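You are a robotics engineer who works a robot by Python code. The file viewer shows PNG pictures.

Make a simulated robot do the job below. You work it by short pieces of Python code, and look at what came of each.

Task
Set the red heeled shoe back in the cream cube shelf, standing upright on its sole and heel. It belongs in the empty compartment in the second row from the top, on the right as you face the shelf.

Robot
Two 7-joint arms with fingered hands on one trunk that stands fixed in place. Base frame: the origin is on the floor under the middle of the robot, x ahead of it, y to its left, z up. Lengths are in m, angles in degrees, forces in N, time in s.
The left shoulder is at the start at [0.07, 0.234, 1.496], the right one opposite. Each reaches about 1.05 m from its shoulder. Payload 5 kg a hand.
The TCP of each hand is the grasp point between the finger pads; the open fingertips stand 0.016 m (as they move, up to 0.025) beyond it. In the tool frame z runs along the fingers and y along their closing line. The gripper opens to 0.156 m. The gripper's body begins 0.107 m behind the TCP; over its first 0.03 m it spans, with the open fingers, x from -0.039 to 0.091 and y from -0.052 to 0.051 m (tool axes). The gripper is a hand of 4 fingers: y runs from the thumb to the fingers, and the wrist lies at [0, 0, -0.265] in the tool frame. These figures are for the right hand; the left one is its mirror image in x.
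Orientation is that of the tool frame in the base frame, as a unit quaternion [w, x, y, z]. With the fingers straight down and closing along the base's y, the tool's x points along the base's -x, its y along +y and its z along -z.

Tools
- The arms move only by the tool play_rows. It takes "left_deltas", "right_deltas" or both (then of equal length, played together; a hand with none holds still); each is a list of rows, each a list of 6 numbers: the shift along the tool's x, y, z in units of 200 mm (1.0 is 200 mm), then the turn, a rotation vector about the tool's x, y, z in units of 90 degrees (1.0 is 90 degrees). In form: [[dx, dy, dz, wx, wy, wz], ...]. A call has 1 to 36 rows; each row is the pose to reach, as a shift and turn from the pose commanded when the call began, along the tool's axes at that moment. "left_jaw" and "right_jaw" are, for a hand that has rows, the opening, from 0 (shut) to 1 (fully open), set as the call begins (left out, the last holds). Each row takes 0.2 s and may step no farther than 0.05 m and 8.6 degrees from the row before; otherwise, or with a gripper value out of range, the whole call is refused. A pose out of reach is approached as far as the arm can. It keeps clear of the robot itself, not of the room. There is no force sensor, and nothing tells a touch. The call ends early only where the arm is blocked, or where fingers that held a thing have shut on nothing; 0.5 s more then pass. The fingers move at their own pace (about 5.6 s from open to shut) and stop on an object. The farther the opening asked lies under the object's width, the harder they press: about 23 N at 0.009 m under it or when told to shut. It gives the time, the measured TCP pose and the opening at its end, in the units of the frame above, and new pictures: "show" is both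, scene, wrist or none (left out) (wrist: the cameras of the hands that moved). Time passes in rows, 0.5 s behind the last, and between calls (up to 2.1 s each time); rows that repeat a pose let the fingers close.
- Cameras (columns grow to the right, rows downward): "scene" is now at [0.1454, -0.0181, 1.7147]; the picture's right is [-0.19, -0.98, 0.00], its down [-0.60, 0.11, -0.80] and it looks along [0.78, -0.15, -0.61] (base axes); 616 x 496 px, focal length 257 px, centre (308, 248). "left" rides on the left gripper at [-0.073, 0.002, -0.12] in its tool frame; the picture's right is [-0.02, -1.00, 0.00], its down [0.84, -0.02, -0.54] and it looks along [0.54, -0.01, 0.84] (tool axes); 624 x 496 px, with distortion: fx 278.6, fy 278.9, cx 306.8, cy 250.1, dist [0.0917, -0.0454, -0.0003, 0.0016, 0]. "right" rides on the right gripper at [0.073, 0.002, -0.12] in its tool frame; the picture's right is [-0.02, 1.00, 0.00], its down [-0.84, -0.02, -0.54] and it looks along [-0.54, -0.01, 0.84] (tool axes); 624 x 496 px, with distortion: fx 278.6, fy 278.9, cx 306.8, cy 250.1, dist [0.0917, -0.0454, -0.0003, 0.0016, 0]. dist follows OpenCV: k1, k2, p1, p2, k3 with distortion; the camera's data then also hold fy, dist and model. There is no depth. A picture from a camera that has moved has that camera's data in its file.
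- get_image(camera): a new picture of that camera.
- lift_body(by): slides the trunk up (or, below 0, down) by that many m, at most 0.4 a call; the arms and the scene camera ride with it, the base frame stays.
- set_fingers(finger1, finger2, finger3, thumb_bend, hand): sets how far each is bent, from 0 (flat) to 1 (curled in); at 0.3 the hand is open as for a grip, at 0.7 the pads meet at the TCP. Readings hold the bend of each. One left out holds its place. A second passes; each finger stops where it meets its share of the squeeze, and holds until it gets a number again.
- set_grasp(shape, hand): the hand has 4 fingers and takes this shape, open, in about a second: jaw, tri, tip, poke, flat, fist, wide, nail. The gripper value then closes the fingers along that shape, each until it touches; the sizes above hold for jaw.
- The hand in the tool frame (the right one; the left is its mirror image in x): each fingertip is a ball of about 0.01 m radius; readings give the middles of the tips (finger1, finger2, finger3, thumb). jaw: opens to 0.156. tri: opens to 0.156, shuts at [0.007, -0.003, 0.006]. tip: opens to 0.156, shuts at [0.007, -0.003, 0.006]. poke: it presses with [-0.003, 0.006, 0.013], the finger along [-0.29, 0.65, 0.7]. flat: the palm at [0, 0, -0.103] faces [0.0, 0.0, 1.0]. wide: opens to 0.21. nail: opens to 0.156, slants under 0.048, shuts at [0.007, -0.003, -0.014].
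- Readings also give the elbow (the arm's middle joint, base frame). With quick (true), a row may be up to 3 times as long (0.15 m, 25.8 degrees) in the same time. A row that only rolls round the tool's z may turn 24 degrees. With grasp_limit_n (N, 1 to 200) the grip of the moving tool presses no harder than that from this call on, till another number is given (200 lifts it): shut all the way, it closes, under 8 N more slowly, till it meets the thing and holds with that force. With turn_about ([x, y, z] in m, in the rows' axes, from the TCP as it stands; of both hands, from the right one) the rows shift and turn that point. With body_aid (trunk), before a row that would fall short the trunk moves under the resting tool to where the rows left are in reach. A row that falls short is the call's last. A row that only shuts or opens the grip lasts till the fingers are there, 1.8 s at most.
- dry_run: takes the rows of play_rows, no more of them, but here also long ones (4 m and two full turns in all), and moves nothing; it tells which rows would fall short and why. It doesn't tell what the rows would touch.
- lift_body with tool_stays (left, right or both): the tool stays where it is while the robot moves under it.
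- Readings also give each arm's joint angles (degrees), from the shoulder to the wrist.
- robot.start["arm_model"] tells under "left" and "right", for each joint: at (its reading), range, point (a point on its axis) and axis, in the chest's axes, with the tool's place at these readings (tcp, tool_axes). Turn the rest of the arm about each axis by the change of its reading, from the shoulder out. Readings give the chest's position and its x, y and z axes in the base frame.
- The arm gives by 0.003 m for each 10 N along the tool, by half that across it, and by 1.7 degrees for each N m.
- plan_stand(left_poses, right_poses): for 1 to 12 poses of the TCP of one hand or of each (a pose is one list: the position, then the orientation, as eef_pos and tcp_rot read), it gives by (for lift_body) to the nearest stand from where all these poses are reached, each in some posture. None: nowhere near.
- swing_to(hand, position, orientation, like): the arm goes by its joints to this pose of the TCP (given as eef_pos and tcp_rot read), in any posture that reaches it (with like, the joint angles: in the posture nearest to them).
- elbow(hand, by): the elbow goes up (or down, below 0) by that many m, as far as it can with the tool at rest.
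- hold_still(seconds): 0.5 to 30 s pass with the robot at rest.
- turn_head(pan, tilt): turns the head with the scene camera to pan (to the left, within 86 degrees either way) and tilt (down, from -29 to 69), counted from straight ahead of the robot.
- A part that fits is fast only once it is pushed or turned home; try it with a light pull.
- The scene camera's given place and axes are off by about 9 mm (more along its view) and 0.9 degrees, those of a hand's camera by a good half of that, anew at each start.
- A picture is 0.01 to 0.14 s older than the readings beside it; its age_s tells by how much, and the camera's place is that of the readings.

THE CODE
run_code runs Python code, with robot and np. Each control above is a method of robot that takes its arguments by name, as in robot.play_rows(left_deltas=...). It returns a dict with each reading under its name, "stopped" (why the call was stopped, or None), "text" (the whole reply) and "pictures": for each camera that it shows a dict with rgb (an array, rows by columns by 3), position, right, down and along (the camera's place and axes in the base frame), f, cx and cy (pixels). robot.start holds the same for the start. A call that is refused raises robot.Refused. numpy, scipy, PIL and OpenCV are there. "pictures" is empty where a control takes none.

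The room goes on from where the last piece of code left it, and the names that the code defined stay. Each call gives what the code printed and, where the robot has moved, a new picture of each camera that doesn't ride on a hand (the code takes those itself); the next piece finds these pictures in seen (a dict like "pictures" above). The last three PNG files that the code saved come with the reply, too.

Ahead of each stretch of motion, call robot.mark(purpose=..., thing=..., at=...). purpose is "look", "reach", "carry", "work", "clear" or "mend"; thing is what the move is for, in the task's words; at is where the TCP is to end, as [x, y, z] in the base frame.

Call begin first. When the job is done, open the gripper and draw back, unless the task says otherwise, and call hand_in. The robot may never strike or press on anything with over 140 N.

Request:
begin()

```text
The code runs in /workdir/runs/start0.
time_s: 0.0
left_eef_pos: [0.4027, 0.206, 1.6536]
left_tcp_rot: [0.0, 0.0, 1.0, 0.0]
left_grip_width: 0.1559
left_shape: jaw
left_bend: [0.3, 0.3, 0.3, 0.3]
left_fingertips: [[-0.0216, 0.0883, 0.0061], [0.0224, 0.0877, 0.0063], [0.0216, -0.088, 0.0071], [-0.0226, -0.0886, 0.0066]]
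left_joint angles: [0.2, 137.0, 35.7, 97.4, -35.4, 107.6, -57.6]
left_elbow: [0.097, 0.4611, 1.7631]
right_eef_pos: [0.4106, -0.1884, 1.7308]
right_tcp_rot: [-0.001, 0.0, 1.0, 0.0]
right_grip_width: 0.1562
right_shape: jaw
right_bend: [0.3, 0.3, 0.3, 0.3]
right_fingertips: [[0.0217, 0.0869, 0.0056], [-0.0221, 0.0877, 0.0057], [-0.0221, -0.087, 0.0061], [0.0224, -0.0869, 0.0061]]
right_joint angles: [-4.0, 144.6, 40.7, 83.1, -32.2, 114.8, 120.3]
right_elbow: [0.1182, -0.4202, 1.7913]
trunk travel left (down, up): [-0.882, 0.058]
chest position: [-0.0005, 0.0007, 1.4961]
chest axes: [[1.0, 0.0, -0.0001], [0.0, 1.0, 0.0], [0.0001, 0.0, 1.0]]
head pan, tilt: [-10.8, 37.3]
at 0 s; pictures: scene
```

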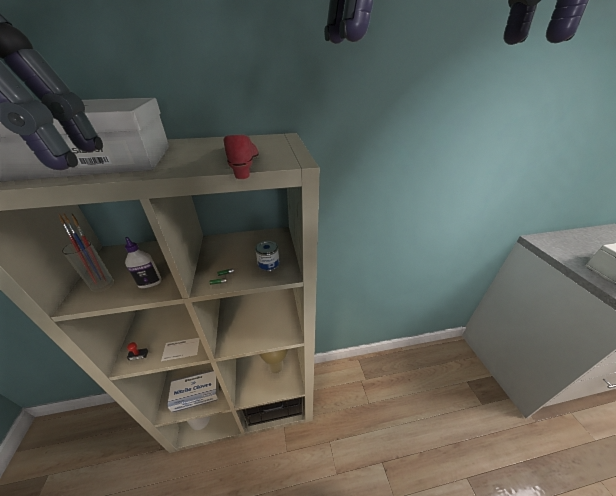

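```python
from PIL import Image
import json
print({k:(v if k not in('pictures',) else None) for k,v in robot.start.items()})
pics={}
for c in ['scene','left','right']:
    r=robot.get_image(camera=c)
    p=r['pictures'][c]
    pics[c]=p
    print(c,{k:v for k,v in p.items() if k!='rgb'})
    Image.fromarray(p['rgb']).resize((p['rgb'].shape[1]*2,p['rgb'].shape[0]*2),Image.LANCZOS).save(c+'0.png')
```

```text
{'stopped': None, 'text': 'time_s: 0.0\nleft_eef_pos: [0.4027, 0.206, 1.6536]\nleft_tcp_rot: [0.0, 0.0, 1.0, 0.0]\nleft_grip_width: 0.1559\nleft_shape: jaw\nleft_bend: [0.3, 0.3, 0.3, 0.3]\nleft_fingertips: [[-0.0216, 0.0883, 0.0061], [0.0224, 0.0877, 0.0063], [0.0216, -0.088, 0.0071], [-0.0226, -0.0886, 0.0066]]\nleft_joint angles: [0.2, 137.0, 35.7, 97.4, -35.4, 107.6, -57.6]\nleft_elbow: [0.097, 0.4611, 1.7631]\nright_eef_pos: [0.4106, -0.1884, 1.7308]\nright_tcp_rot: [-0.001, 0.0, 1.0, 0.0]\nright_grip_width: 0.1562\nright_shape: jaw\nright_bend: [0.3, 0.3, 0.3, 0.3]\nright_fingertips: [[0.0217, 0.0869, 0.0056], [-0.0221, 0.0877, 0.0057], [-0.0221, -0.087, 0.0061], [0.0224, -0.0869, 0.0061]]\nright_joint angles: [-4.0, 144.6, 40.7, 83.1, -32.2, 114.8, 120.3]\nright_elbow: [0.1182, -0.4202, 1.7913]\ntrunk travel left (down, up): [-0.882, 0.058]\nchest position: [-0.0005, 0.0007, 1.4961]\nchest axes: [[1.0, 0.0, -0.0001], [0.0, 1.0, 0.0], [0.0001, 0.0, 1.0]]\nhead pan, tilt: [-10.8, 37.3]', 'time_s': 0.0, 'left_eef_pos': [0.4027, 0.206, 1.6536], 'left_tcp_rot': [0.0, 0.0, 1.0, 0.0], 'left_grip_width': 0.1559, 'left_shape': 'jaw', 'left_bend': [0.3, 0.3, 0.3, 0.3], 'left_fingertips': [[-0.0216, 0.0883, 0.0061], [0.0224, 0.0877, 0.0063], [0.0216, -0.088, 0.0071], [-0.0226, -0.0886, 0.0066]], 'left_joint angles': [0.2, 137.0, 35.7, 97.4, -35.4, 107.6, -57.6], 'left_elbow':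 [0.097, 0.4611, 1.7631], 'right_eef_pos': [0.4106, -0.1884, 1.7308], 'right_tcp_rot': [-0.001, 0.0, 1.0, 0.0], 'right_grip_width': 0.1562, 'right_shape': 'jaw', 'right_bend': [0.3, 0.3, 0.3, 0.3], 'right_fingertips': [[0.0217, 0.0869, 0.0056], [-0.0221, 0.0877, 0.0057], [-0.0221, -0.087, 0.0061], [0.0224, -0.0869, 0.0061]], 'right_joint angles': [-4.0, 144.6, 40.7, 83.1, -32.2, 114.8, 120.3], 'right_elbow': [0.1182, -0.4202, 1.7913], 'trunk travel left (down, up)': [-0.882, 0.058], 'chest position': [-0.0005, 0.0007, 1.4961], 'chest axes': [[1.0, 0.0, -0.0001], [0.0, 1.0, 0.0], [0.0001, 0.0, 1.0]], 'head pan, tilt': [-10.8, 37.3], 'pictures': None, 'arm_model': {'left': {'at': [0.21, 137.05, 35.68, 97.4, -35.36, 107.61, -57.57], 'range': [[-66.0, 170.0], [-23.0, 147.0], [-147.0, 147.0], [2.0, 144.0], [-164.0, 164.0], [-115.0, 115.0], [-172.0, 172.0]], 'point': [[0.0698, 0.157, 0.0001], [0.0698, 0.2336, 0.0001], [0.0696, 0.3054, 0.0773], [0.0955, 0.459, 0.2704], [0.2076, 0.4102, 0.3369], [0.4024, 0.2061, 0.4239], [0.4024, 0.2061, 0.3689]], 'axis': [[0.0, -1.0, 0.0], [1.0, 0.0, 0.0037], [0.0027, -0.6814, -0.7319], [0.5853, 0.5946, -0.5513], [-0.8044, 0.5111, -0.3028], [0.5362, 0.8441, 0.0003], [-0.0003, -0.0001, 1.0]], 'slides': [False, False, False, False, False, False, False], 'tcp': [0.4025, 0.2061, 0.1593], 'tool_axes': [[-1.0, -0.0001, -0.0003], [-0.0001, 1.0, 0.0001], [0.0003, 0.0001, -1.0]]}, 'right': {'at': [-3.98, 144.56, 40.73, 83.08, -32.21, 114.83, 120.34], 'range': [[-66.0, 170.0], [-23.0, 147.0], [-147.0, 147.0], [2.0, 144.0], [-164.0, 164.0], [-115.0, 115.0], [-172.0, 172.0]], 'point': [[0.0698, -0.157, 0.0001], [0.0698, -0.2336, 0.0001], [0.0758, -0.2947, 0.0858], [0.1153, -0.4199, 0.2963], [0.22, -0.379, 0.3784], [0.4108, -0.1889, 0.4993], [0.4109, -0.1889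, 0.4443]], 'axis': [[0.0, -1.0, 0.0], [-0.9976, 0.0, 0.0692], [0.0564, -0.5799, 0.8127], [-0.6205, 0.6173, 0.4836], [0.7832, 0.4579, 0.4206], [-0.5047, 0.8633, 0.0], [0.0006, 0.0003, -1.0]], 'slides': [False, False, False, False, False, False, False], 'tcp': [0.411, -0.1888, 0.2347], 'tool_axes': [[-1.0, 0.0004, -0.0006], [0.0004, 1.0, 0.0003], [0.0006, 0.0003, -1.0]]}}}
scene {'position': array([ 0.1454, -0.0181,  1.7147]), 'right': array([-0.1873, -0.9823,  0.    ]), 'down': array([-0.5953,  0.1135, -0.7955]), 'along': array([ 0.7814, -0.149 , -0.606 ]), 'f': 256.7, 'cx': 308.0, 'cy': 248.0, 'age_s': 0.026}
left {'position': array([0.4756, 0.208 , 1.7764]), 'right': array([ 2.400e-02, -9.997e-01,  2.000e-04]), 'down': array([-0.8388, -0.02  ,  0.544 ]), 'along': array([-0.5439, -0.0132, -0.839 ]), 'f': 278.6, 'cx': 306.8, 'cy': 250.1, 'fy': 278.9, 'dist': array([ 0.0917, -0.0454, -0.0003,  0.0016,  0.    ]), 'model': 'radial', 'age_s': 0.039}
right {'position': array([ 0.3385, -0.1864,  1.8487]), 'right': array([ 0.0236,  0.9997, -0.0013]), 'down': array([ 0.8388, -0.0191,  0.544 ]), 'along': array([ 0.5439, -0.0139, -0.8391]), 'f': 278.6, 'cx': 306.8, 'cy': 250.1, 'fy': 278.9, 'dist': array([ 0.0917, -0.0454, -0.0003,  0.0016,  0.    ]), 'model': 'radial', 'age_s': 0.021}
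at 0 s; pictures: scene0.png, left0.png, right0.png
```

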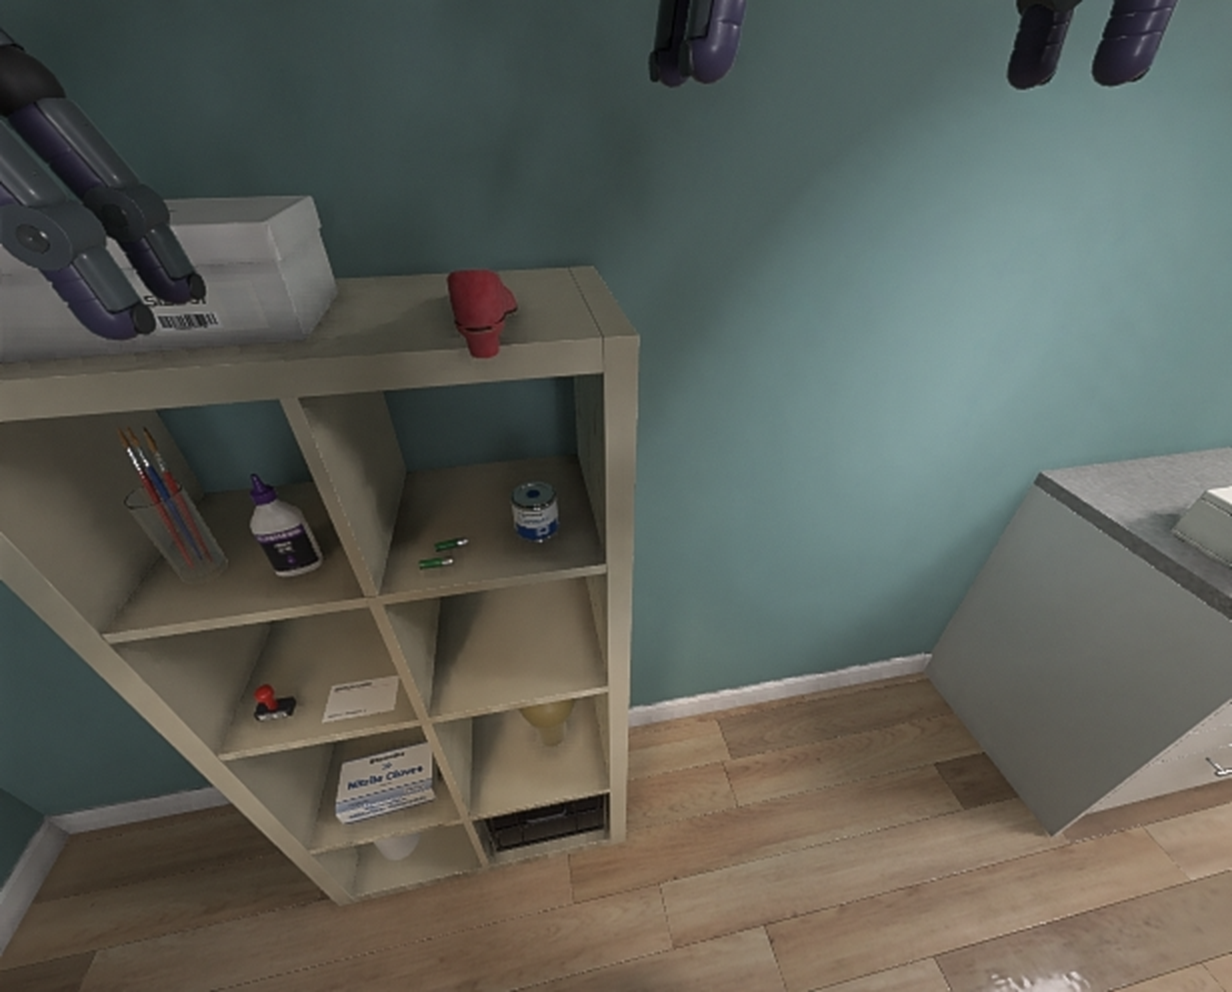

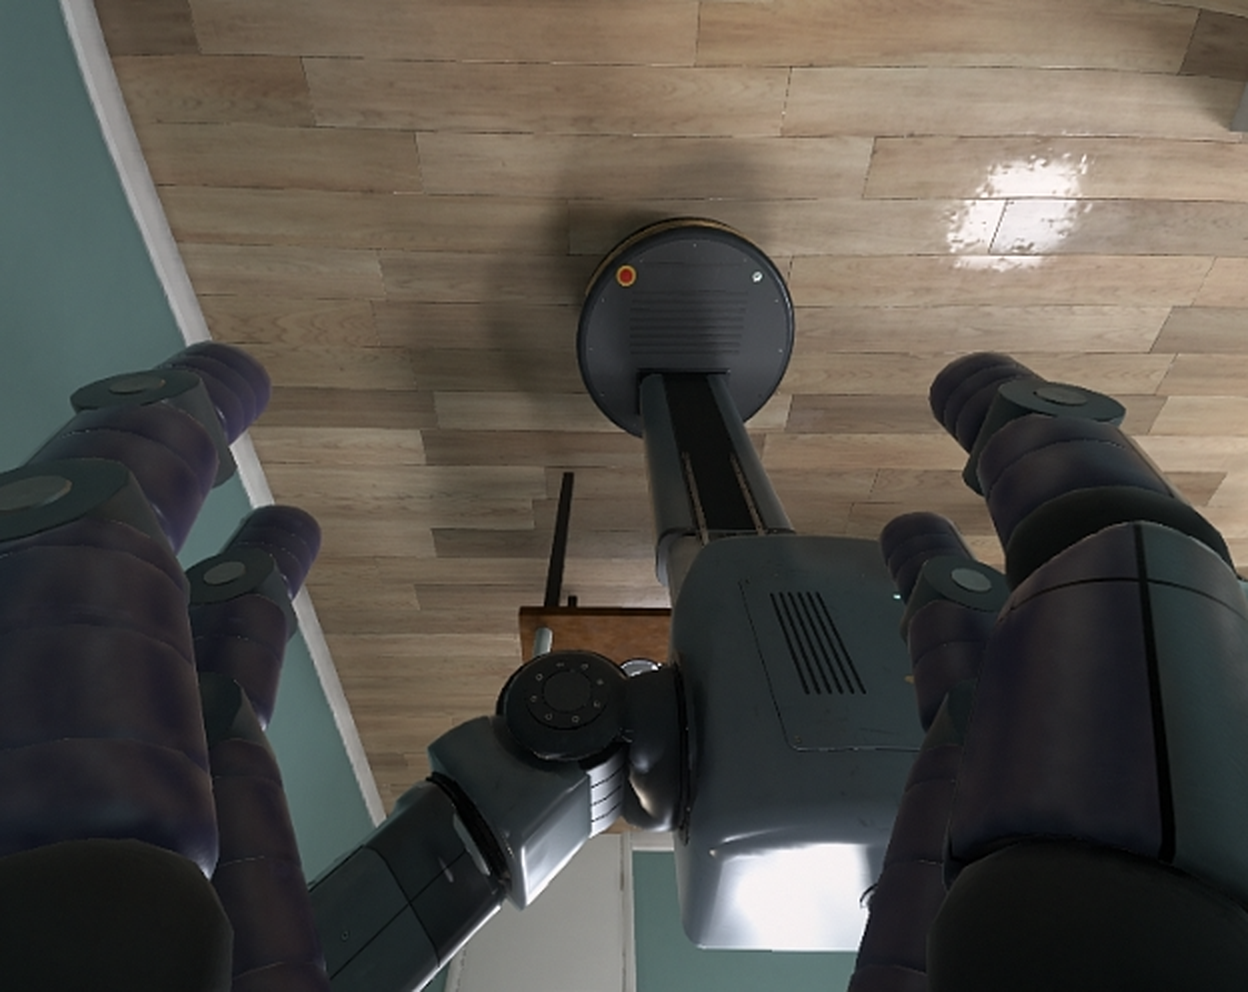

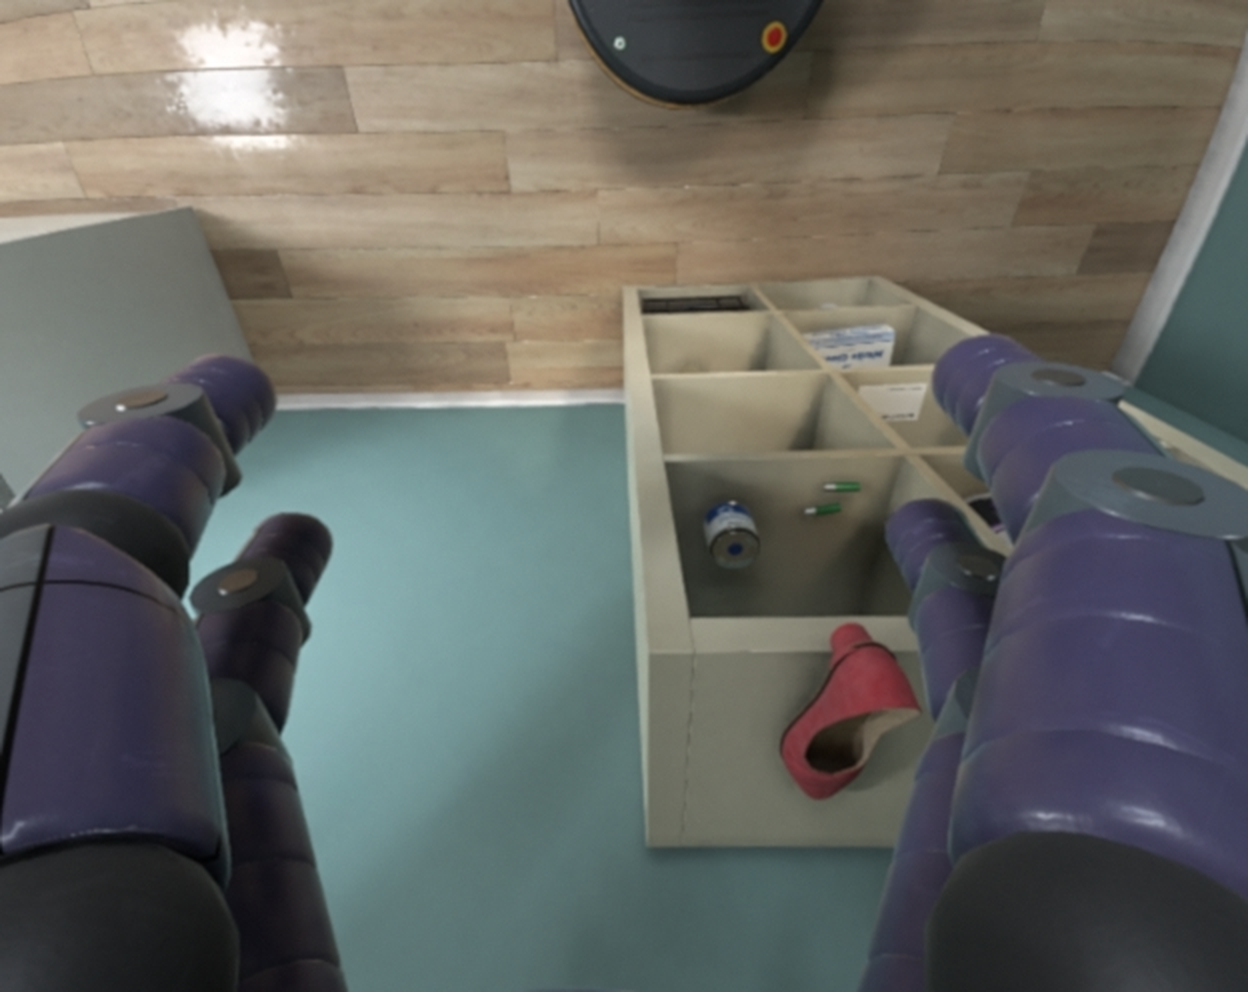

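```python
import cv2
def crop(p,x0,y0,x1,y1,s,name,grid=10):
    im=Image.fromarray(p['rgb']).crop((x0,y0,x1,y1)).resize(((x1-x0)*s,(y1-y0)*s),Image.BICUBIC)
    a=np.array(im).copy()
    if grid:
        for x in range((x0//grid+1)*grid,x1,grid):
            X=int((x-x0+0.5)*s); cv2.line(a,(X,0),(X,8),(255,255,0),1); cv2.putText(a,str(x),(X-12,20),0,0.35,(255,255,0),1)
            for y in range((y0//grid+1)*grid,y1,grid):
                cv2.circle(a,(X,int((y-y0+0.5)*s)),1,(255,255,0),-1)
        for y in range((y0//grid+1)*grid,y1,grid):
            Y=int((y-y0+0.5)*s); cv2.line(a,(0,Y),(8,Y),(255,255,0),1); cv2.putText(a,str(y),(10,Y+4),0,0.35,(255,255,0),1)
    Image.fromarray(a).save(name)
crop(pics['scene'],200,115,330,205,9,'a.png')
crop(pics['right'],310,295,480,435,7,'b.png')
```

```text
at 0 s; pictures: a.png, b.png
```

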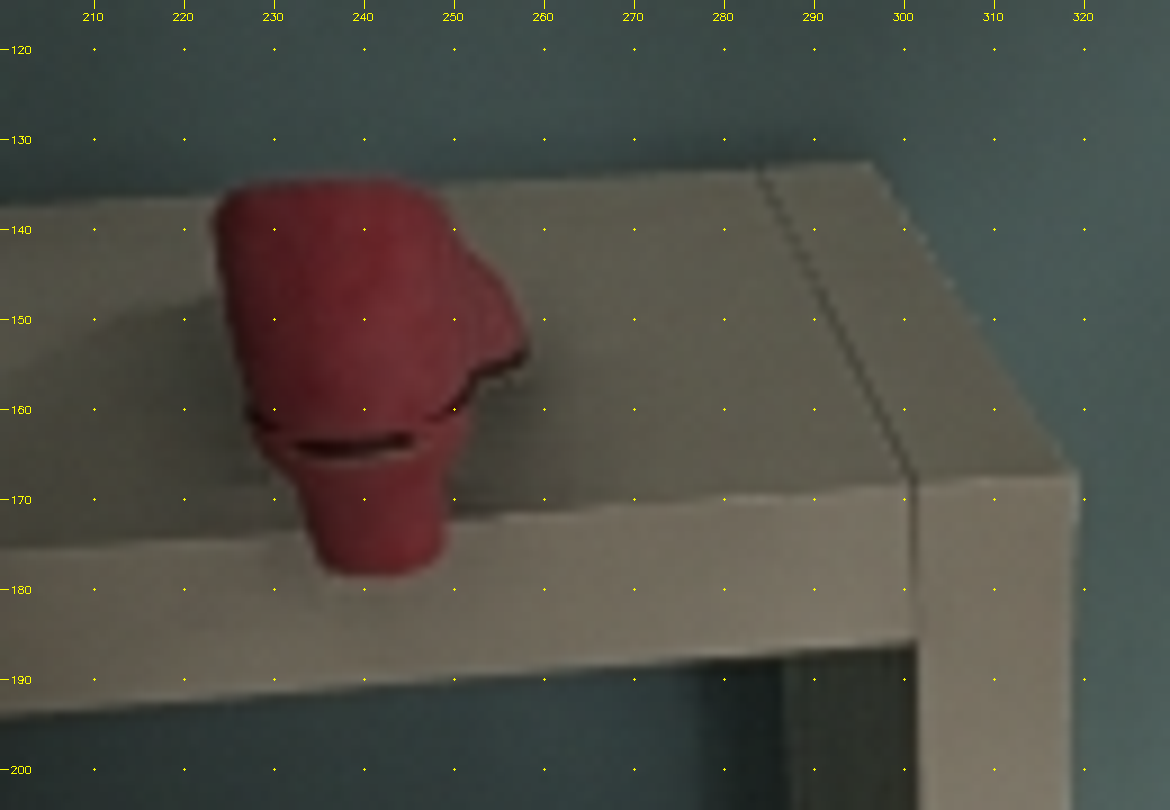

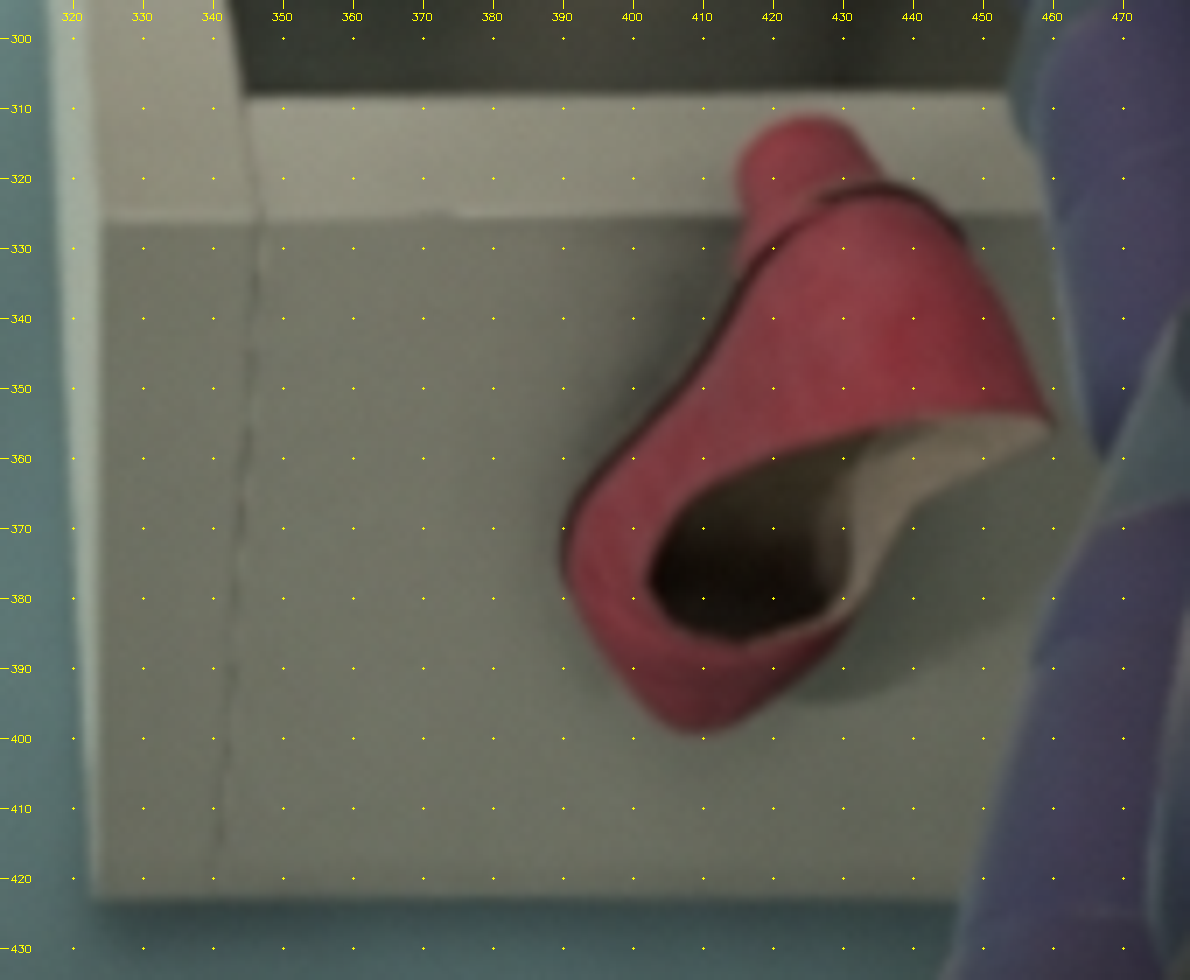

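```python
def ray(p,u,v):
    if 'dist' in p:
        K=np.array([[p['f'],0,p['cx']],[0,p['fy'],p['cy']],[0,0,1]])
        x,y=cv2.undistortPoints(np.array([[[u,v]]],float),K,np.array(p['dist']))[0,0]
    else:
        x,y=(u-p['cx'])/p['f'],(v-p['cy'])/p['f']
    d=np.array(p['along'])+x*np.array(p['right'])+y*np.array(p['down'])
    return np.array(p['position']),d/np.linalg.norm(d)
def proj(p,X):
    X=np.atleast_2d(X)-np.array(p['position'])
    c=np.stack([X@np.array(p['right']),X@np.array(p['down']),X@np.array(p['along'])],1)
    if 'dist' in p:
        K=np.array([[p['f'],0,p['cx']],[0,p['fy'],p['cy']],[0,0,1]])
        return cv2.projectPoints(c,np.zeros(3),np.zeros(3),K,np.array(p['dist']))[0][:,0]
    return c[:,:2]/c[:,2:]*p['f']+[p['cx'],p['cy']]
def tri(*obs):
    A=np.zeros((3,3));b=np.zeros(3)
    rs=[ray(*o) for o in obs]
    for o,d in rs:
        M=np.eye(3)-np.outer(d,d);A+=M;b+=M@o
    X=np.linalg.solve(A,b)
    return X.round(4),[round(float(np.linalg.norm(np.cross(X-o,d))),4) for o,d in rs]
def hit(p,u,v,ax,val):
    o,d=ray(p,u,v);return (o+d*(val-o[ax])/d[ax]).round(4)
S,R=pics['scene'],pics['right']
for n,a,b in [('top front right',(319.3,167),(324,326.3)),('top back right',(296,132.5),(323,423)),('seam',(301,168),(346.5,326)),('inner top right',(301.5,186),(344.5,308.3)),('heel bottom back',(241,178.5),(425,311)),('heel top',(234,135),(455,354)),('sole wide right',(258,153.5),(390,373)),
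 ('row1 floor right',(303,283.5),(332.5,230)),('row2 floor right',(304,344),(326,189)),('bottom right',(313,419),(312,143.5)),('cross1',(187.5,301),(452,226)),('cross2',(212.5,361),(415,186))]:
    print(n,tri((S,*a),(R,*b)))
crop(S,160,260,330,440,6,'a.png')
crop(R,300,130,480,250,7,'b.png')
```

```text
top front right (array([ 0.7383, -0.1619,  1.4937]), [0.0034, 0.0034])
top back right (array([ 1.0832, -0.1599,  1.491 ]), [0.0062, 0.0062])
seam (array([ 0.7412, -0.119 ,  1.4922]), [0.005, 0.005])
inner top right (array([ 0.7399, -0.1185,  1.4476]), [0.004, 0.004])
heel bottom back (array([0.7108, 0.0203, 1.4872]), [0.007, 0.007])
heel top (array([0.6961, 0.0217, 1.5838]), [0.0035, 0.0035])
sole wide right (array([ 0.8882, -0.021 ,  1.4875]), [0.0043, 0.0043])
row1 floor right (array([ 0.7577, -0.1177,  1.0907]), [0.0001, 0.0001])
row2 floor right (array([ 0.7662, -0.1179,  0.7174]), [0.0011, 0.0011])
bottom right (array([ 0.7704, -0.1669, -0.1415]), [0.0031, 0.0031])
cross1 (array([0.7709, 0.2593, 1.0647]), [0.0055, 0.0055])
cross2 (array([0.7818, 0.268 , 0.6788]), [0.0027, 0.0027])
at 0 s; pictures: a.png, b.png
```

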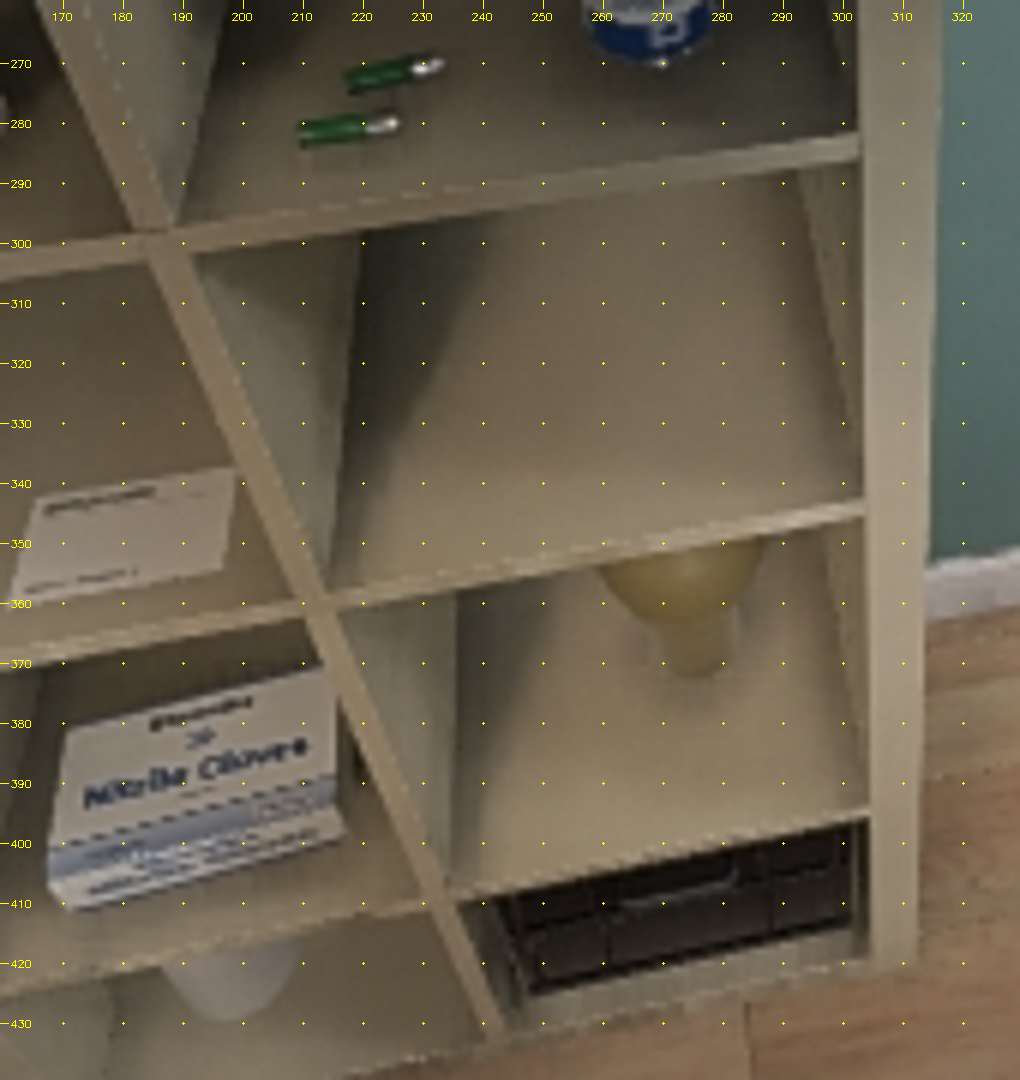

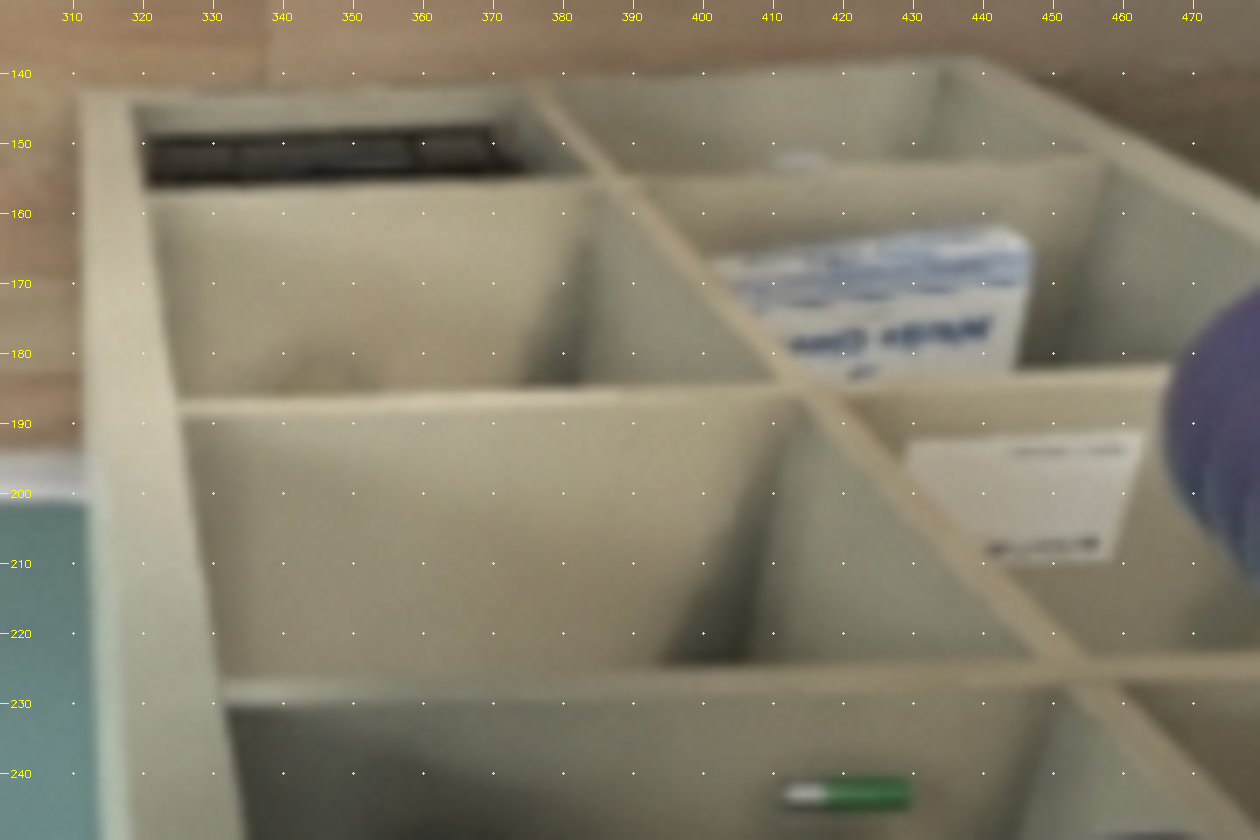

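```python
from scipy.optimize import least_squares
from scipy.spatial.transform import Rotation as Rot
def corr(p,c):
    q=dict(p); M=np.stack([p['right'],p['down'],p['along']],1)
    U,_,Vt=np.linalg.svd(M);M=U@Vt
    M2=M@Rot.from_rotvec(c[3:]).as_matrix()
    q['position']=np.array(p['position'])+M@c[:3]
    q['right'],q['down'],q['along']=M2.T
    return q
# shelf: x0,y0,yaw,T,t,w,h,D,H
def W(sp,d,s,z):
    c,sn=np.cos(sp[2]),np.sin(sp[2])
    return np.array([sp[0]+c*d-sn*s,sp[1]+sn*d+c*s,z])
def lev(sp):
    x0,y0,yaw,T,t,w,h,D,H=sp
    s=dict(o=0,i=T,a=T+w,b=T+w+t,j=T+2*w+t,p=2*T+2*w+t)
    z=dict(top=H,c0=H-T,f1=H-T-h,c1=H-T-h-t,f2=H-T-2*h-t,c2=H-T-2*h-2*t,f3=H-T-3*h-2*t,c3=H-T-3*h-3*t,f4=H-T-4*h-3*t,g=0)
    return s,z,dict(F=0,B=D)
def P(sp,k):
    s,z,d=lev(sp);return W(sp,d[k[0]],s[k[1]],z[k[2]])
obs=[('scene',('F','o','top'),(319.3,167)),('scene',('B','o','top'),(296,132.5)),('scene',('F','i','top'),(301,168)),('scene',('F','i','c0'),(301.5,186)),('scene',('B','i','top'),(284,133.2)),
('scene',('F','i','f1'),(302.7,281.3)),('scene',('F','i','c1'),(302.8,285.7)),('scene',('F','i','f2'),(303.5,342.3)),('scene',('F','i','c2'),(303.5,345.3)),('scene',('F','i','c3'),(304.3,395.7)),
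('scene',('F','a','f1'),(188.5,297.3)),('scene',('F','a','c1'),(190.8,301.7)),('scene',('F','b','f1'),(181.7,298.2)),('scene',('F','a','f2'),(214.3,358.2)),('scene',('F','a','f3'),(234.2,407.7)),('scene',('F','o','g'),(312.2,420)),('scene',('F','p','g'),(170,452)),('scene',('F','j','f1'),(51,316.5)),('scene',('F','a','c0'),(148.5,198)),
('right',('F','o','top'),(324,326.3)),('right',('B','o','top'),(323,423)),('right',('F','i','top'),(346.5,326)),('right',('F','i','c0'),(344.5,308.3)),('right',('F','i','f1'),(331.8,230.3)),('right',('F','i','f2'),(325.2,189)),('right',('F','i','c3'),(320.3,156.5)),('right',('F','o','g'),(311,142.5)),('right',('F','a','c1'),(447,224)),('right',('F','a','c2'),(411,184)),('right',('F','p','g'),(439,137.5))]
ci={'scene':0,'right':1,'left':2}
sig={'scene':np.array([.006,.006,.009]+[np.radians(.6)]*3),'right':np.array([.003,.003,.005]+[np.radians(.35)]*3)};sig['left']=sig['right']
def res(x):
    sp=x[:9];r=[]
    cs={c:corr(pics[c],x[9+6*i:15+6*i]) for c,i in ci.items()}
    for c,k,uv in obs: r+=list((proj(cs[c],P(sp,k))[0]-uv)/0.6)
    for c,i in ci.items(): r+=list(x[9+6*i:15+6*i]/sig[c])
    return np.array(r)
x0=np.r_[0.73,-0.16,0,0.04,0.016,0.335,0.335,0.35,1.49,np.zeros(18)]
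f=least_squares(res,x0);X=f.x
cov=np.linalg.inv(f.jac.T@f.jac)
np.set_printoptions(precision=4,suppress=True,linewidth=150)
print(X[:9],np.sqrt(np.diag(cov))[:9]);print(X[9:].reshape(3,6));print(f.fun.round(1));print(lev(X[:9]))
```

```text
[ 0.7417 -0.16   -0.0058  0.0417  0.0234  0.3429  0.3254  0.346   1.4947] [0.0045 0.0037 0.0056 0.0007 0.001  0.0016 0.0015 0.0048 0.0035]
[[ 0.0011  0.0037  0.0182  0.0134  0.003   0.0067]
 [ 0.0004  0.0002 -0.006  -0.0064  0.0057  0.0007]
 [ 0.      0.      0.      0.      0.      0.    ]]
[ -2.2  -0.6  -0.2   0.6  -0.8  -0.3  -1.1  -2.   -0.5   0.4   0.4   1.    0.4   2.4   1.3   4.9   1.4   5.5   1.5 -10.2   2.    0.1   1.8   1.6
  -0.4   0.5   1.6   4.2  -3.9  -9.8   1.3   2.2  -3.    1.9  -0.2  -0.3   1.2  -2.    0.9  -0.3  -1.1   0.2   0.9  -0.1  -0.3   1.9  -0.5  -1.1
  -0.6  -3.4   0.7   6.3   0.4  -1.2  -0.5  -0.6  -1.5  -2.1   1.6   0.5   0.2   0.6   2.    1.3   0.3   0.6   0.1   0.1  -1.2  -1.    0.9   0.1
   0.    0.    0.    0.    0.    0. ]
({'o': 0, 'i': np.float64(0.041739937691886525), 'a': np.float64(0.3846885584194427), 'b': np.float64(0.40811620171006446), 'j': np.float64(0.7510648224376206), 'p': np.float64(0.7928047601295072)}, {'top': np.float64(1.494692140910909), 'c0': np.float64(1.4529522032190225), 'f1': np.float64(1.1275353998837692), 'c1': np.float64(1.1041077565931474), 'f2': np.float64(0.7786909532578942), 'c2': np.float64(0.7552633099672724), 'f3': np.float64(0.4298465066320192), 'c3': np.float64(0.40641886334139743), 'f4': np.float64(0.08100206000614407), 'g': 0}, {'F': 0, 'B': np.float64(0.3460043243415373)})
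at 0 s; pictures: none, as the robot has not moved
```

```python
def lev(sp):
    x0,y0,yaw,T,t,w,w2,D,H,f1,f2,f3=sp
    s=dict(o=0,i=T,a=T+w,b=T+w+t,j=T+w+w2+t,p=2*T+w+w2+t)
    z=dict(top=H,c0=H-T,f1=f1,c1=f1-t,f2=f2,c2=f2-t,f3=f3,c3=f3-t,f4=T,g=0)
    return s,z,dict(F=0,B=D)
NS=12
def res(x):
    sp=x[:NS];r=[]
    cs={c:corr(pics[c],x[NS+6*i:NS+6+6*i]) for c,i in ci.items()}
    for c,k,uv in obs: r+=list((proj(cs[c],P(sp,k))[0]-uv)/0.6)
    for c,i in ci.items(): r+=list(x[NS+6*i:NS+6+6*i]/sig[c])
    return np.array(r)
x0=np.r_[0.73,-0.16,0,0.04,0.016,0.335,0.335,0.35,1.49,1.12,0.78,0.35,np.zeros(18)]
f=least_squares(res,x0,loss='soft_l1');X=f.x
cov=np.linalg.inv(f.jac.T@f.jac)
print(X[:NS],np.sqrt(np.diag(cov))[:NS]);print(X[NS:].reshape(3,6));print(f.fun.round(1));print(lev(X[:NS]))
edges=[]
for z in ['top','g']: edges.append((('F','o',z),('F','p',z)))
for z in ['c0','f1','c1','f2','c2','f3','c3','f4']:
    edges+= [(('F','i',z),('F','a',z)),(('F','b',z),('F','j',z))]
for s in 'oijp': edges.append((('F',s,'top'),('F',s,'g')))
for s in 'ab':
    for a,b in [('c0','f1'),('c1','f2'),('c2','f3'),('c3','f4')]: edges.append((('F',s,a),('F',s,b)))
edges+=[(('B','o','top'),('B','a','top')),(('F','o','top'),('B','o','top')),(('F','i','f2'),('B','i','f2')),(('F','a','f2'),('B','a','f2')),(('B','i','f2'),('B','a','f2')),(('B','i','f1'),('B','a','f1')),(('F','a','f1'),('B','a','f1')),(('F','i','f1'),('B','i','f1'))]
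def overlay(p,sp,name,s=2,extra=[]):
    a=cv2.resize(p['rgb'],None,fx=s,fy=s,interpolation=cv2.INTER_CUBIC)
    for k1,k2 in edges:
        pts=np.linspace(P(sp,k1),P(sp,k2),40)
        c=(pts-p['position'])@p['along']/np.linalg.norm(pts-p['position'],axis=1)
        for u,v in proj(p,pts)[c>0.55]: cv2.circle(a,(int((u+.5)*s),int((v+.5)*s)),1,(255,255,0),-1)
    for e in extra:
        for u,v in proj(p,e): cv2.circle(a,(int((u+.5)*s),int((v+.5)*s)),2,(0,255,255),-1)
    Image.fromarray(a).save(name)
Sc,Rc=corr(S,X[NS:NS+6]),corr(R,X[NS+6:NS+12])
overlay(Sc,X[:NS],'a.png');overlay(Rc,X[:NS],'b.png')
for n,a,b in [('heel bottom back',(241,178.5),(425,311)),('heel top',(234,135),(455,354)),('sole wide right',(258,153.5),(390,373)),('sole back',(239,164),(435,321.5))]:
    print(n,tri((Sc,*a),(Rc,*b)))
```

```text
[ 0.7348 -0.1622  0.0024  0.0427  0.0207  0.339   0.3361  0.3351  1.4941  1.1332  0.799   0.3571] [0.0058 0.0039 0.0062 0.0008 0.0013 0.0021 0.0027 0.0056 0.0046 0.0046 0.005  0.0071]
[[ 0.0021 -0.0025  0.0207  0.0024  0.0049  0.0018]
 [ 0.0007 -0.0007 -0.0023 -0.0004  0.0047  0.0004]
 [ 0.      0.      0.      0.      0.      0.    ]]
[-0.3  0.   0.3 -0.3 -0.1  0.5 -0.4 -0.2 -0.9 -0.5 -0.   0.1 -0.1  0.5  0.2  0.2  0.3  0.2  0.2 -0.5  1.  -0.3  0.4  0.2 -0.1 -0.1 -0.4  0.1  0.4
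  0.7 -0.3 -0.2 -0.9  0.   0.  -0.4  0.3  0.  -0.6 -0.3 -0.1 -0.3  0.9 -0.3 -0.4  0.9 -0.3  0.  -0.2 -0.2 -0.2  0.6  0.2 -0.   1.4 -0.2  0.9  0.2
 -0.8 -0.1  0.4 -0.4  2.3  0.2  0.5  0.2  0.2 -0.2 -0.5 -0.1  0.8  0.1  0.   0.   0.   0.   0.   0. ]
({'o': 0, 'i': np.float64(0.042746217135049044), 'a': np.float64(0.3817524866309514), 'b': np.float64(0.4024542573550858), 'j': np.float64(0.7385113782670898), 'p': np.float64(0.7812575954021388)}, {'top': np.float64(1.4941342571159149), 'c0': np.float64(1.4513880399808659), 'f1': np.float64(1.1331785503282066), 'c1': np.float64(1.1124767796040722), 'f2': np.float64(0.79903480089361), 'c2': np.float64(0.7783330301694756), 'f3': np.float64(0.35712145172231496), 'c3': np.float64(0.3364196809981806), 'f4': np.float64(0.042746217135049044), 'g': 0}, {'F': 0, 'B': np.float64(0.3350964684162928)})
heel bottom back (array([0.7002, 0.0144, 1.4932]), [0.0007, 0.0007])
heel top (array([0.688 , 0.0163, 1.5853]), [0.0035, 0.0035])
sole wide right (array([ 0.8754, -0.0254,  1.4921]), [0.0023, 0.0023])
sole back (array([0.6862, 0.0134, 1.5292]), [0.0003, 0.0003])
at 0 s; pictures: a.png, b.png
```

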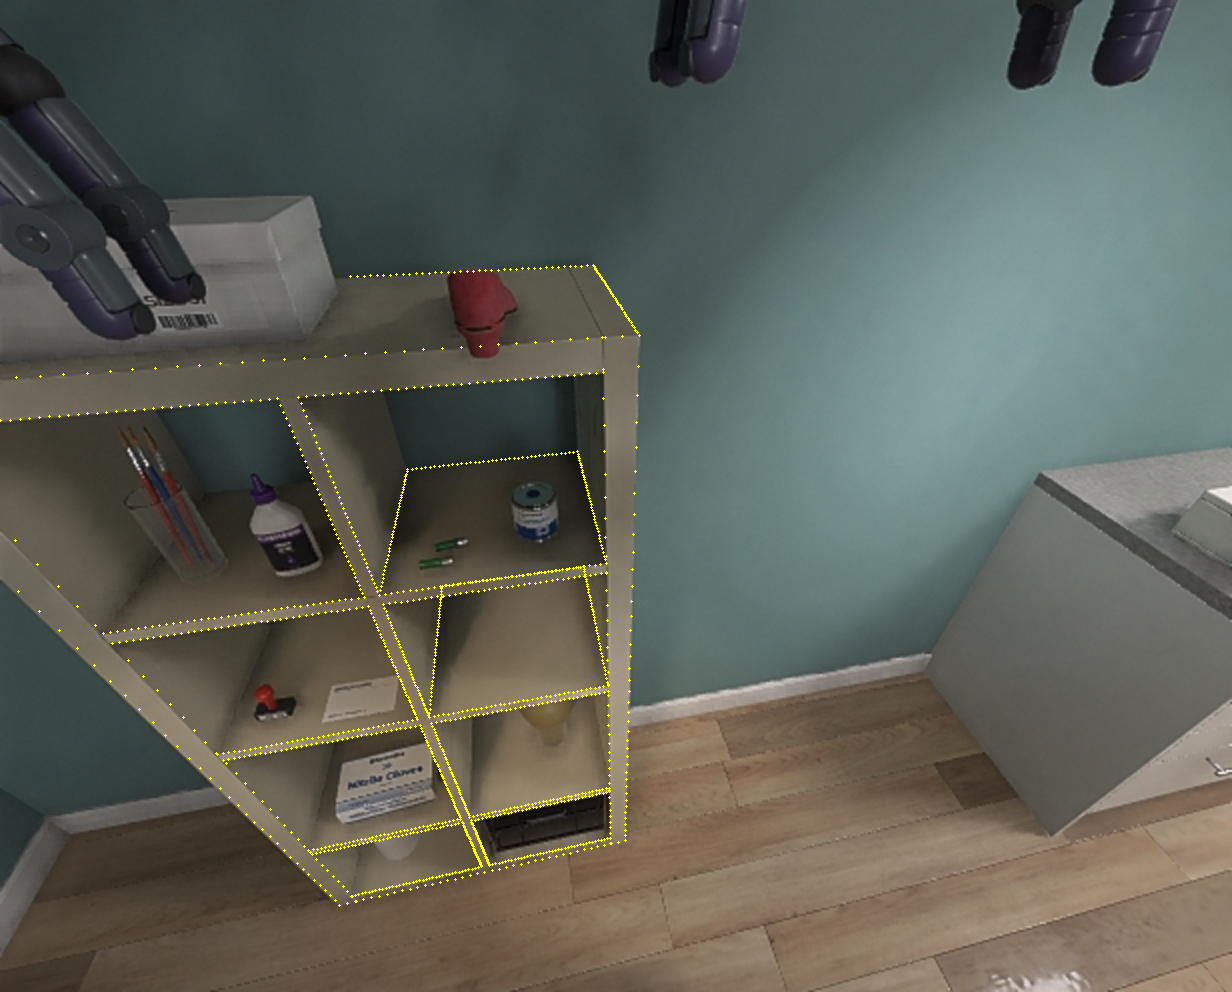

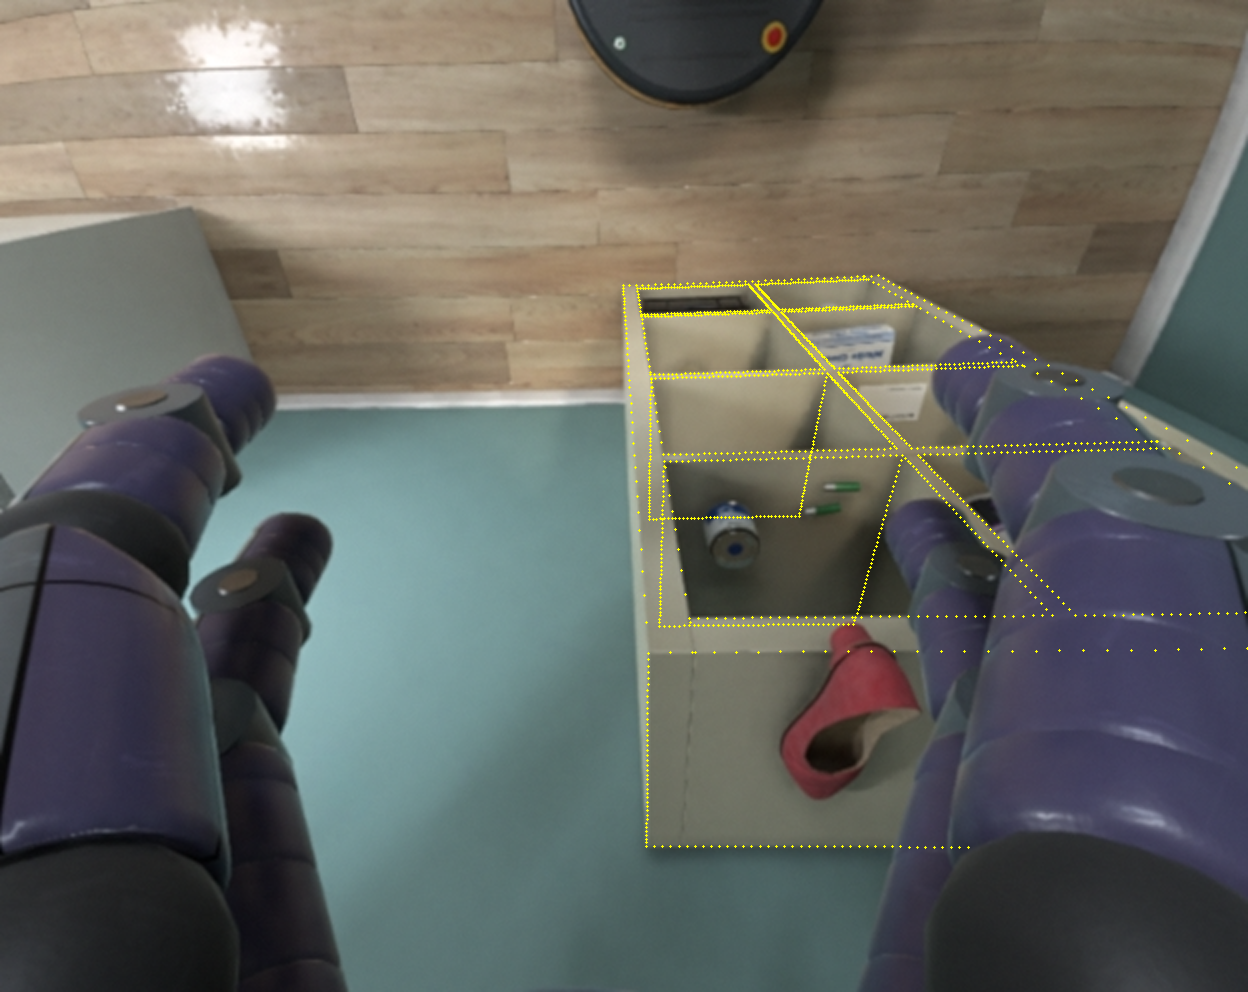

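```python
print('toe',hit(Rc,409,399,2,1.51))
for uv,y in [((455,353.5),0.012),((445,354),0.0),((435,355.5),-0.006),((425,358),-0.01),((415,362),-0.012),((406,369),-0.014),((402,377),-0.01),((415,386.5),0.015)]: print('rim',hit(Rc,*uv,1,y))
for uv,y in [((435,321.5),0.013),((425,325),-0.004),((418,332),-0.01),((413,341),-0.011),((408,349),-0.012),((400,357),-0.016),((393,365),-0.023)]: print('sole',hit(Rc,*uv,1,y))
for uv in [(223.5,139),(249,139),(225,150),(252,150),(227.5,160),(251.5,160),(234,174),(249,174)]: print('sil',uv,hit(Sc,*uv,0,0.725))
print('box',hit(Sc,156,168,2,1.494),hit(Sc,169,146,2,1.494))
def ori(pitch,yaw=0):
    # pitch: degrees below horizontal
    return Rot.from_euler('z',yaw,degrees=True)*Rot.from_euler('y',90+pitch,degrees=True)
def q(Rr):
    x,y,z,w=Rr.as_quat();return [w,x,y,z]
def rq(qq): return Rot.from_quat([qq[1],qq[2],qq[3],qq[0]])
print(ori(40).as_matrix())
for pit in [30,40,45]:
    o=q(ori(pit))
    print(pit,robot.plan_stand(left_poses=[[0.64,0.015,1.63]+o,[0.735,0.015,1.555]+o,[0.48,0.06,1.58]+o])['text'])
    print(pit,robot.plan_stand(left_poses=[[0.5,0.05,0.90]+o,[0.83,0.05,0.88]+o,[0.83,0.05,0.855]+o])['text'])
```

```text
toe [0.9409 0.0202 1.51  ]
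rim [0.6761 0.012  1.5962]
rim [0.6792 0.     1.5947]
rim [ 0.6962 -0.006   1.5846]
rim [ 0.7219 -0.01    1.5702]
rim [ 0.7596 -0.012   1.5504]
rim [ 0.8056 -0.014   1.5322]
rim [ 0.8519 -0.01    1.5178]
rim [0.8692 0.015  1.5261]
sole [0.6852 0.013  1.5303]
sole [ 0.6874 -0.004   1.5355]
sole [ 0.7078 -0.01    1.532 ]
sole [ 0.7373 -0.011   1.526 ]
sole [ 0.7682 -0.012   1.5183]
sole [ 0.8097 -0.016   1.5043]
sole [ 0.8434 -0.023   1.4979]
sil (223.5, 139) [0.725  0.038  1.5677]
sil (249, 139) [ 0.725  -0.0117  1.5653]
sil (225, 150) [0.725  0.0391 1.5464]
sil (252, 150) [ 0.725  -0.0149  1.5434]
sil (227.5, 160) [0.725  0.0379 1.5259]
sil (251.5, 160) [ 0.725  -0.0112  1.5229]
sil (234, 174) [0.725  0.0298 1.4951]
sil (249, 174) [ 0.725  -0.0019  1.4928]
box [0.7994 0.2069 1.494 ] [0.9804 0.2182 1.494 ]
[[-0.6428  0.      0.766 ]
 [ 0.      1.      0.    ]
 [-0.766   0.     -0.6428]]
30 by: 0.0
30 by: -0.2
40 by: 0.0
40 by: -0.3
45 by: 0.0
45 by: -0.3
at 0 s; pictures: scene
```

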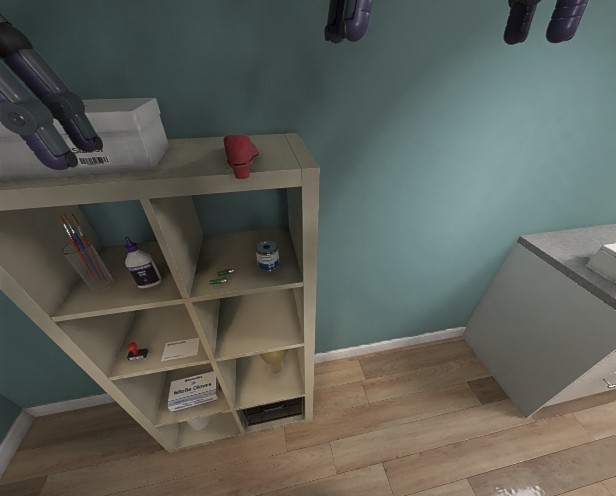

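```python
from scipy.spatial.transform import Slerp
from scipy.interpolate import PchipInterpolator, CubicSpline
cmd=[np.array([0.4024,0.2064,1.6545]),ori(90)]
def rows_of(poses,base=None):
    p0,R0=base or cmd
    return [list(map(float,np.r_[R0.inv().apply(p-p0)/0.2,(R0.inv()*Rr).as_rotvec(degrees=True)/90])) for p,Rr in poses]
def ease(n):
    t=np.arange(1,n+1)/n
    return 0.35*t+0.65*(0.5-0.5*np.cos(np.pi*t))
def path(keys,n):
    # keys: [x,y,z,pitch,yaw]; first is the present pose
    K=np.array(keys,float)
    d=np.linalg.norm(np.diff(K*[1,1,1,0.005,0.005],axis=0),axis=1);s=np.r_[0,np.cumsum(d)]/d.sum()
    V=PchipInterpolator(s,K)(ease(n))
    return [(v[:3],ori(v[3],v[4])) for v in V]
def steps(poses):
    ps=[tuple(cmd)]+poses
    return max(np.linalg.norm(a[0]-b[0]) for a,b in zip(ps,ps[1:])),max(np.degrees((a[1].inv()*b[1]).magnitude()) for a,b in zip(ps,ps[1:]))
def play(poses,**kw):
    r=robot.play_rows(left_deltas=rows_of(poses),**kw)
    cmd[0],cmd[1]=np.array(poses[-1][0]),poses[-1][1]
    print('stopped',r['stopped']);print('\n'.join(l for l in r['text'].split('\n') if not l.startswith('right')))
    return r
p1=path([[*cmd[0],90,0],[0.535,0.07,1.63,50,0],[0.628,0.013,1.586,30,0]],12)
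print(steps(p1))
rest=[(np.array([0.715,0.013,1.536]),ori(30)),(np.array([0.70,0.013,1.57]),ori(30)),(np.array([0.6,0.05,1.57]),ori(30,-15)),(np.array([0.50,0.10,1.57]),ori(30,-30)),(np.array([0.50,0.10,1.40]),ori(30,-30)),(np.array([0.50,0.09,1.29]),ori(30,-25)),(np.array([0.65,0.06,1.27]),ori(30,-8)),(np.array([0.81,0.05,1.24]),ori(30,0))]
print(robot.dry_run(left_deltas=rows_of(p1+rest))['text'])
rest2=[(np.array([0.715,0.013,1.536]),ori(30)),(np.array([0.70,0.013,1.57]),ori(30)),(np.array([0.6,0.03,1.57]),ori(30,0)),(np.array([0.47,0.05,1.57]),ori(30,0)),(np.array([0.47,0.05,1.40]),ori(30,0)),(np.array([0.47,0.05,1.29]),ori(30,0)),(np.array([0.65,0.05,1.27]),ori(30,0)),(np.array([0.81,0.05,1.24]),ori(30,0))]
print(robot.dry_run(left_deltas=rows_of(p1+rest2))['text'])
```

```text
(np.float64(0.03407498192744613), np.float64(6.881730987674897))
left hand would fall short: row 17, 18, 19, 20 (row 17: joint 4 at its end (1 is at the shoulder); short by 0.061 m and 0.0 degrees; another posture of the arm reaches the last pose; with body_aid the robot looks for a place from which the rows are in reach)
left fingertips at the last pose, as now bent (base frame): [[0.827, 0.138, 1.257], [0.805, 0.138, 1.219], [0.805, -0.038, 1.219], [0.827, -0.038, 1.257]]
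left hand would fall short: row 17, 18, 20 (row 17: joint 2, 4 at its end (1 is at the shoulder); short by 0.011 m and 0.0 degrees; another posture of the arm reaches the last pose; with body_aid the robot looks for a place from which the rows are in reach)
left fingertips at the last pose, as now bent (base frame): [[0.827, 0.138, 1.257], [0.805, 0.138, 1.219], [0.805, -0.038, 1.219], [0.827, -0.038, 1.257]]
at 0 s; pictures: scene
```

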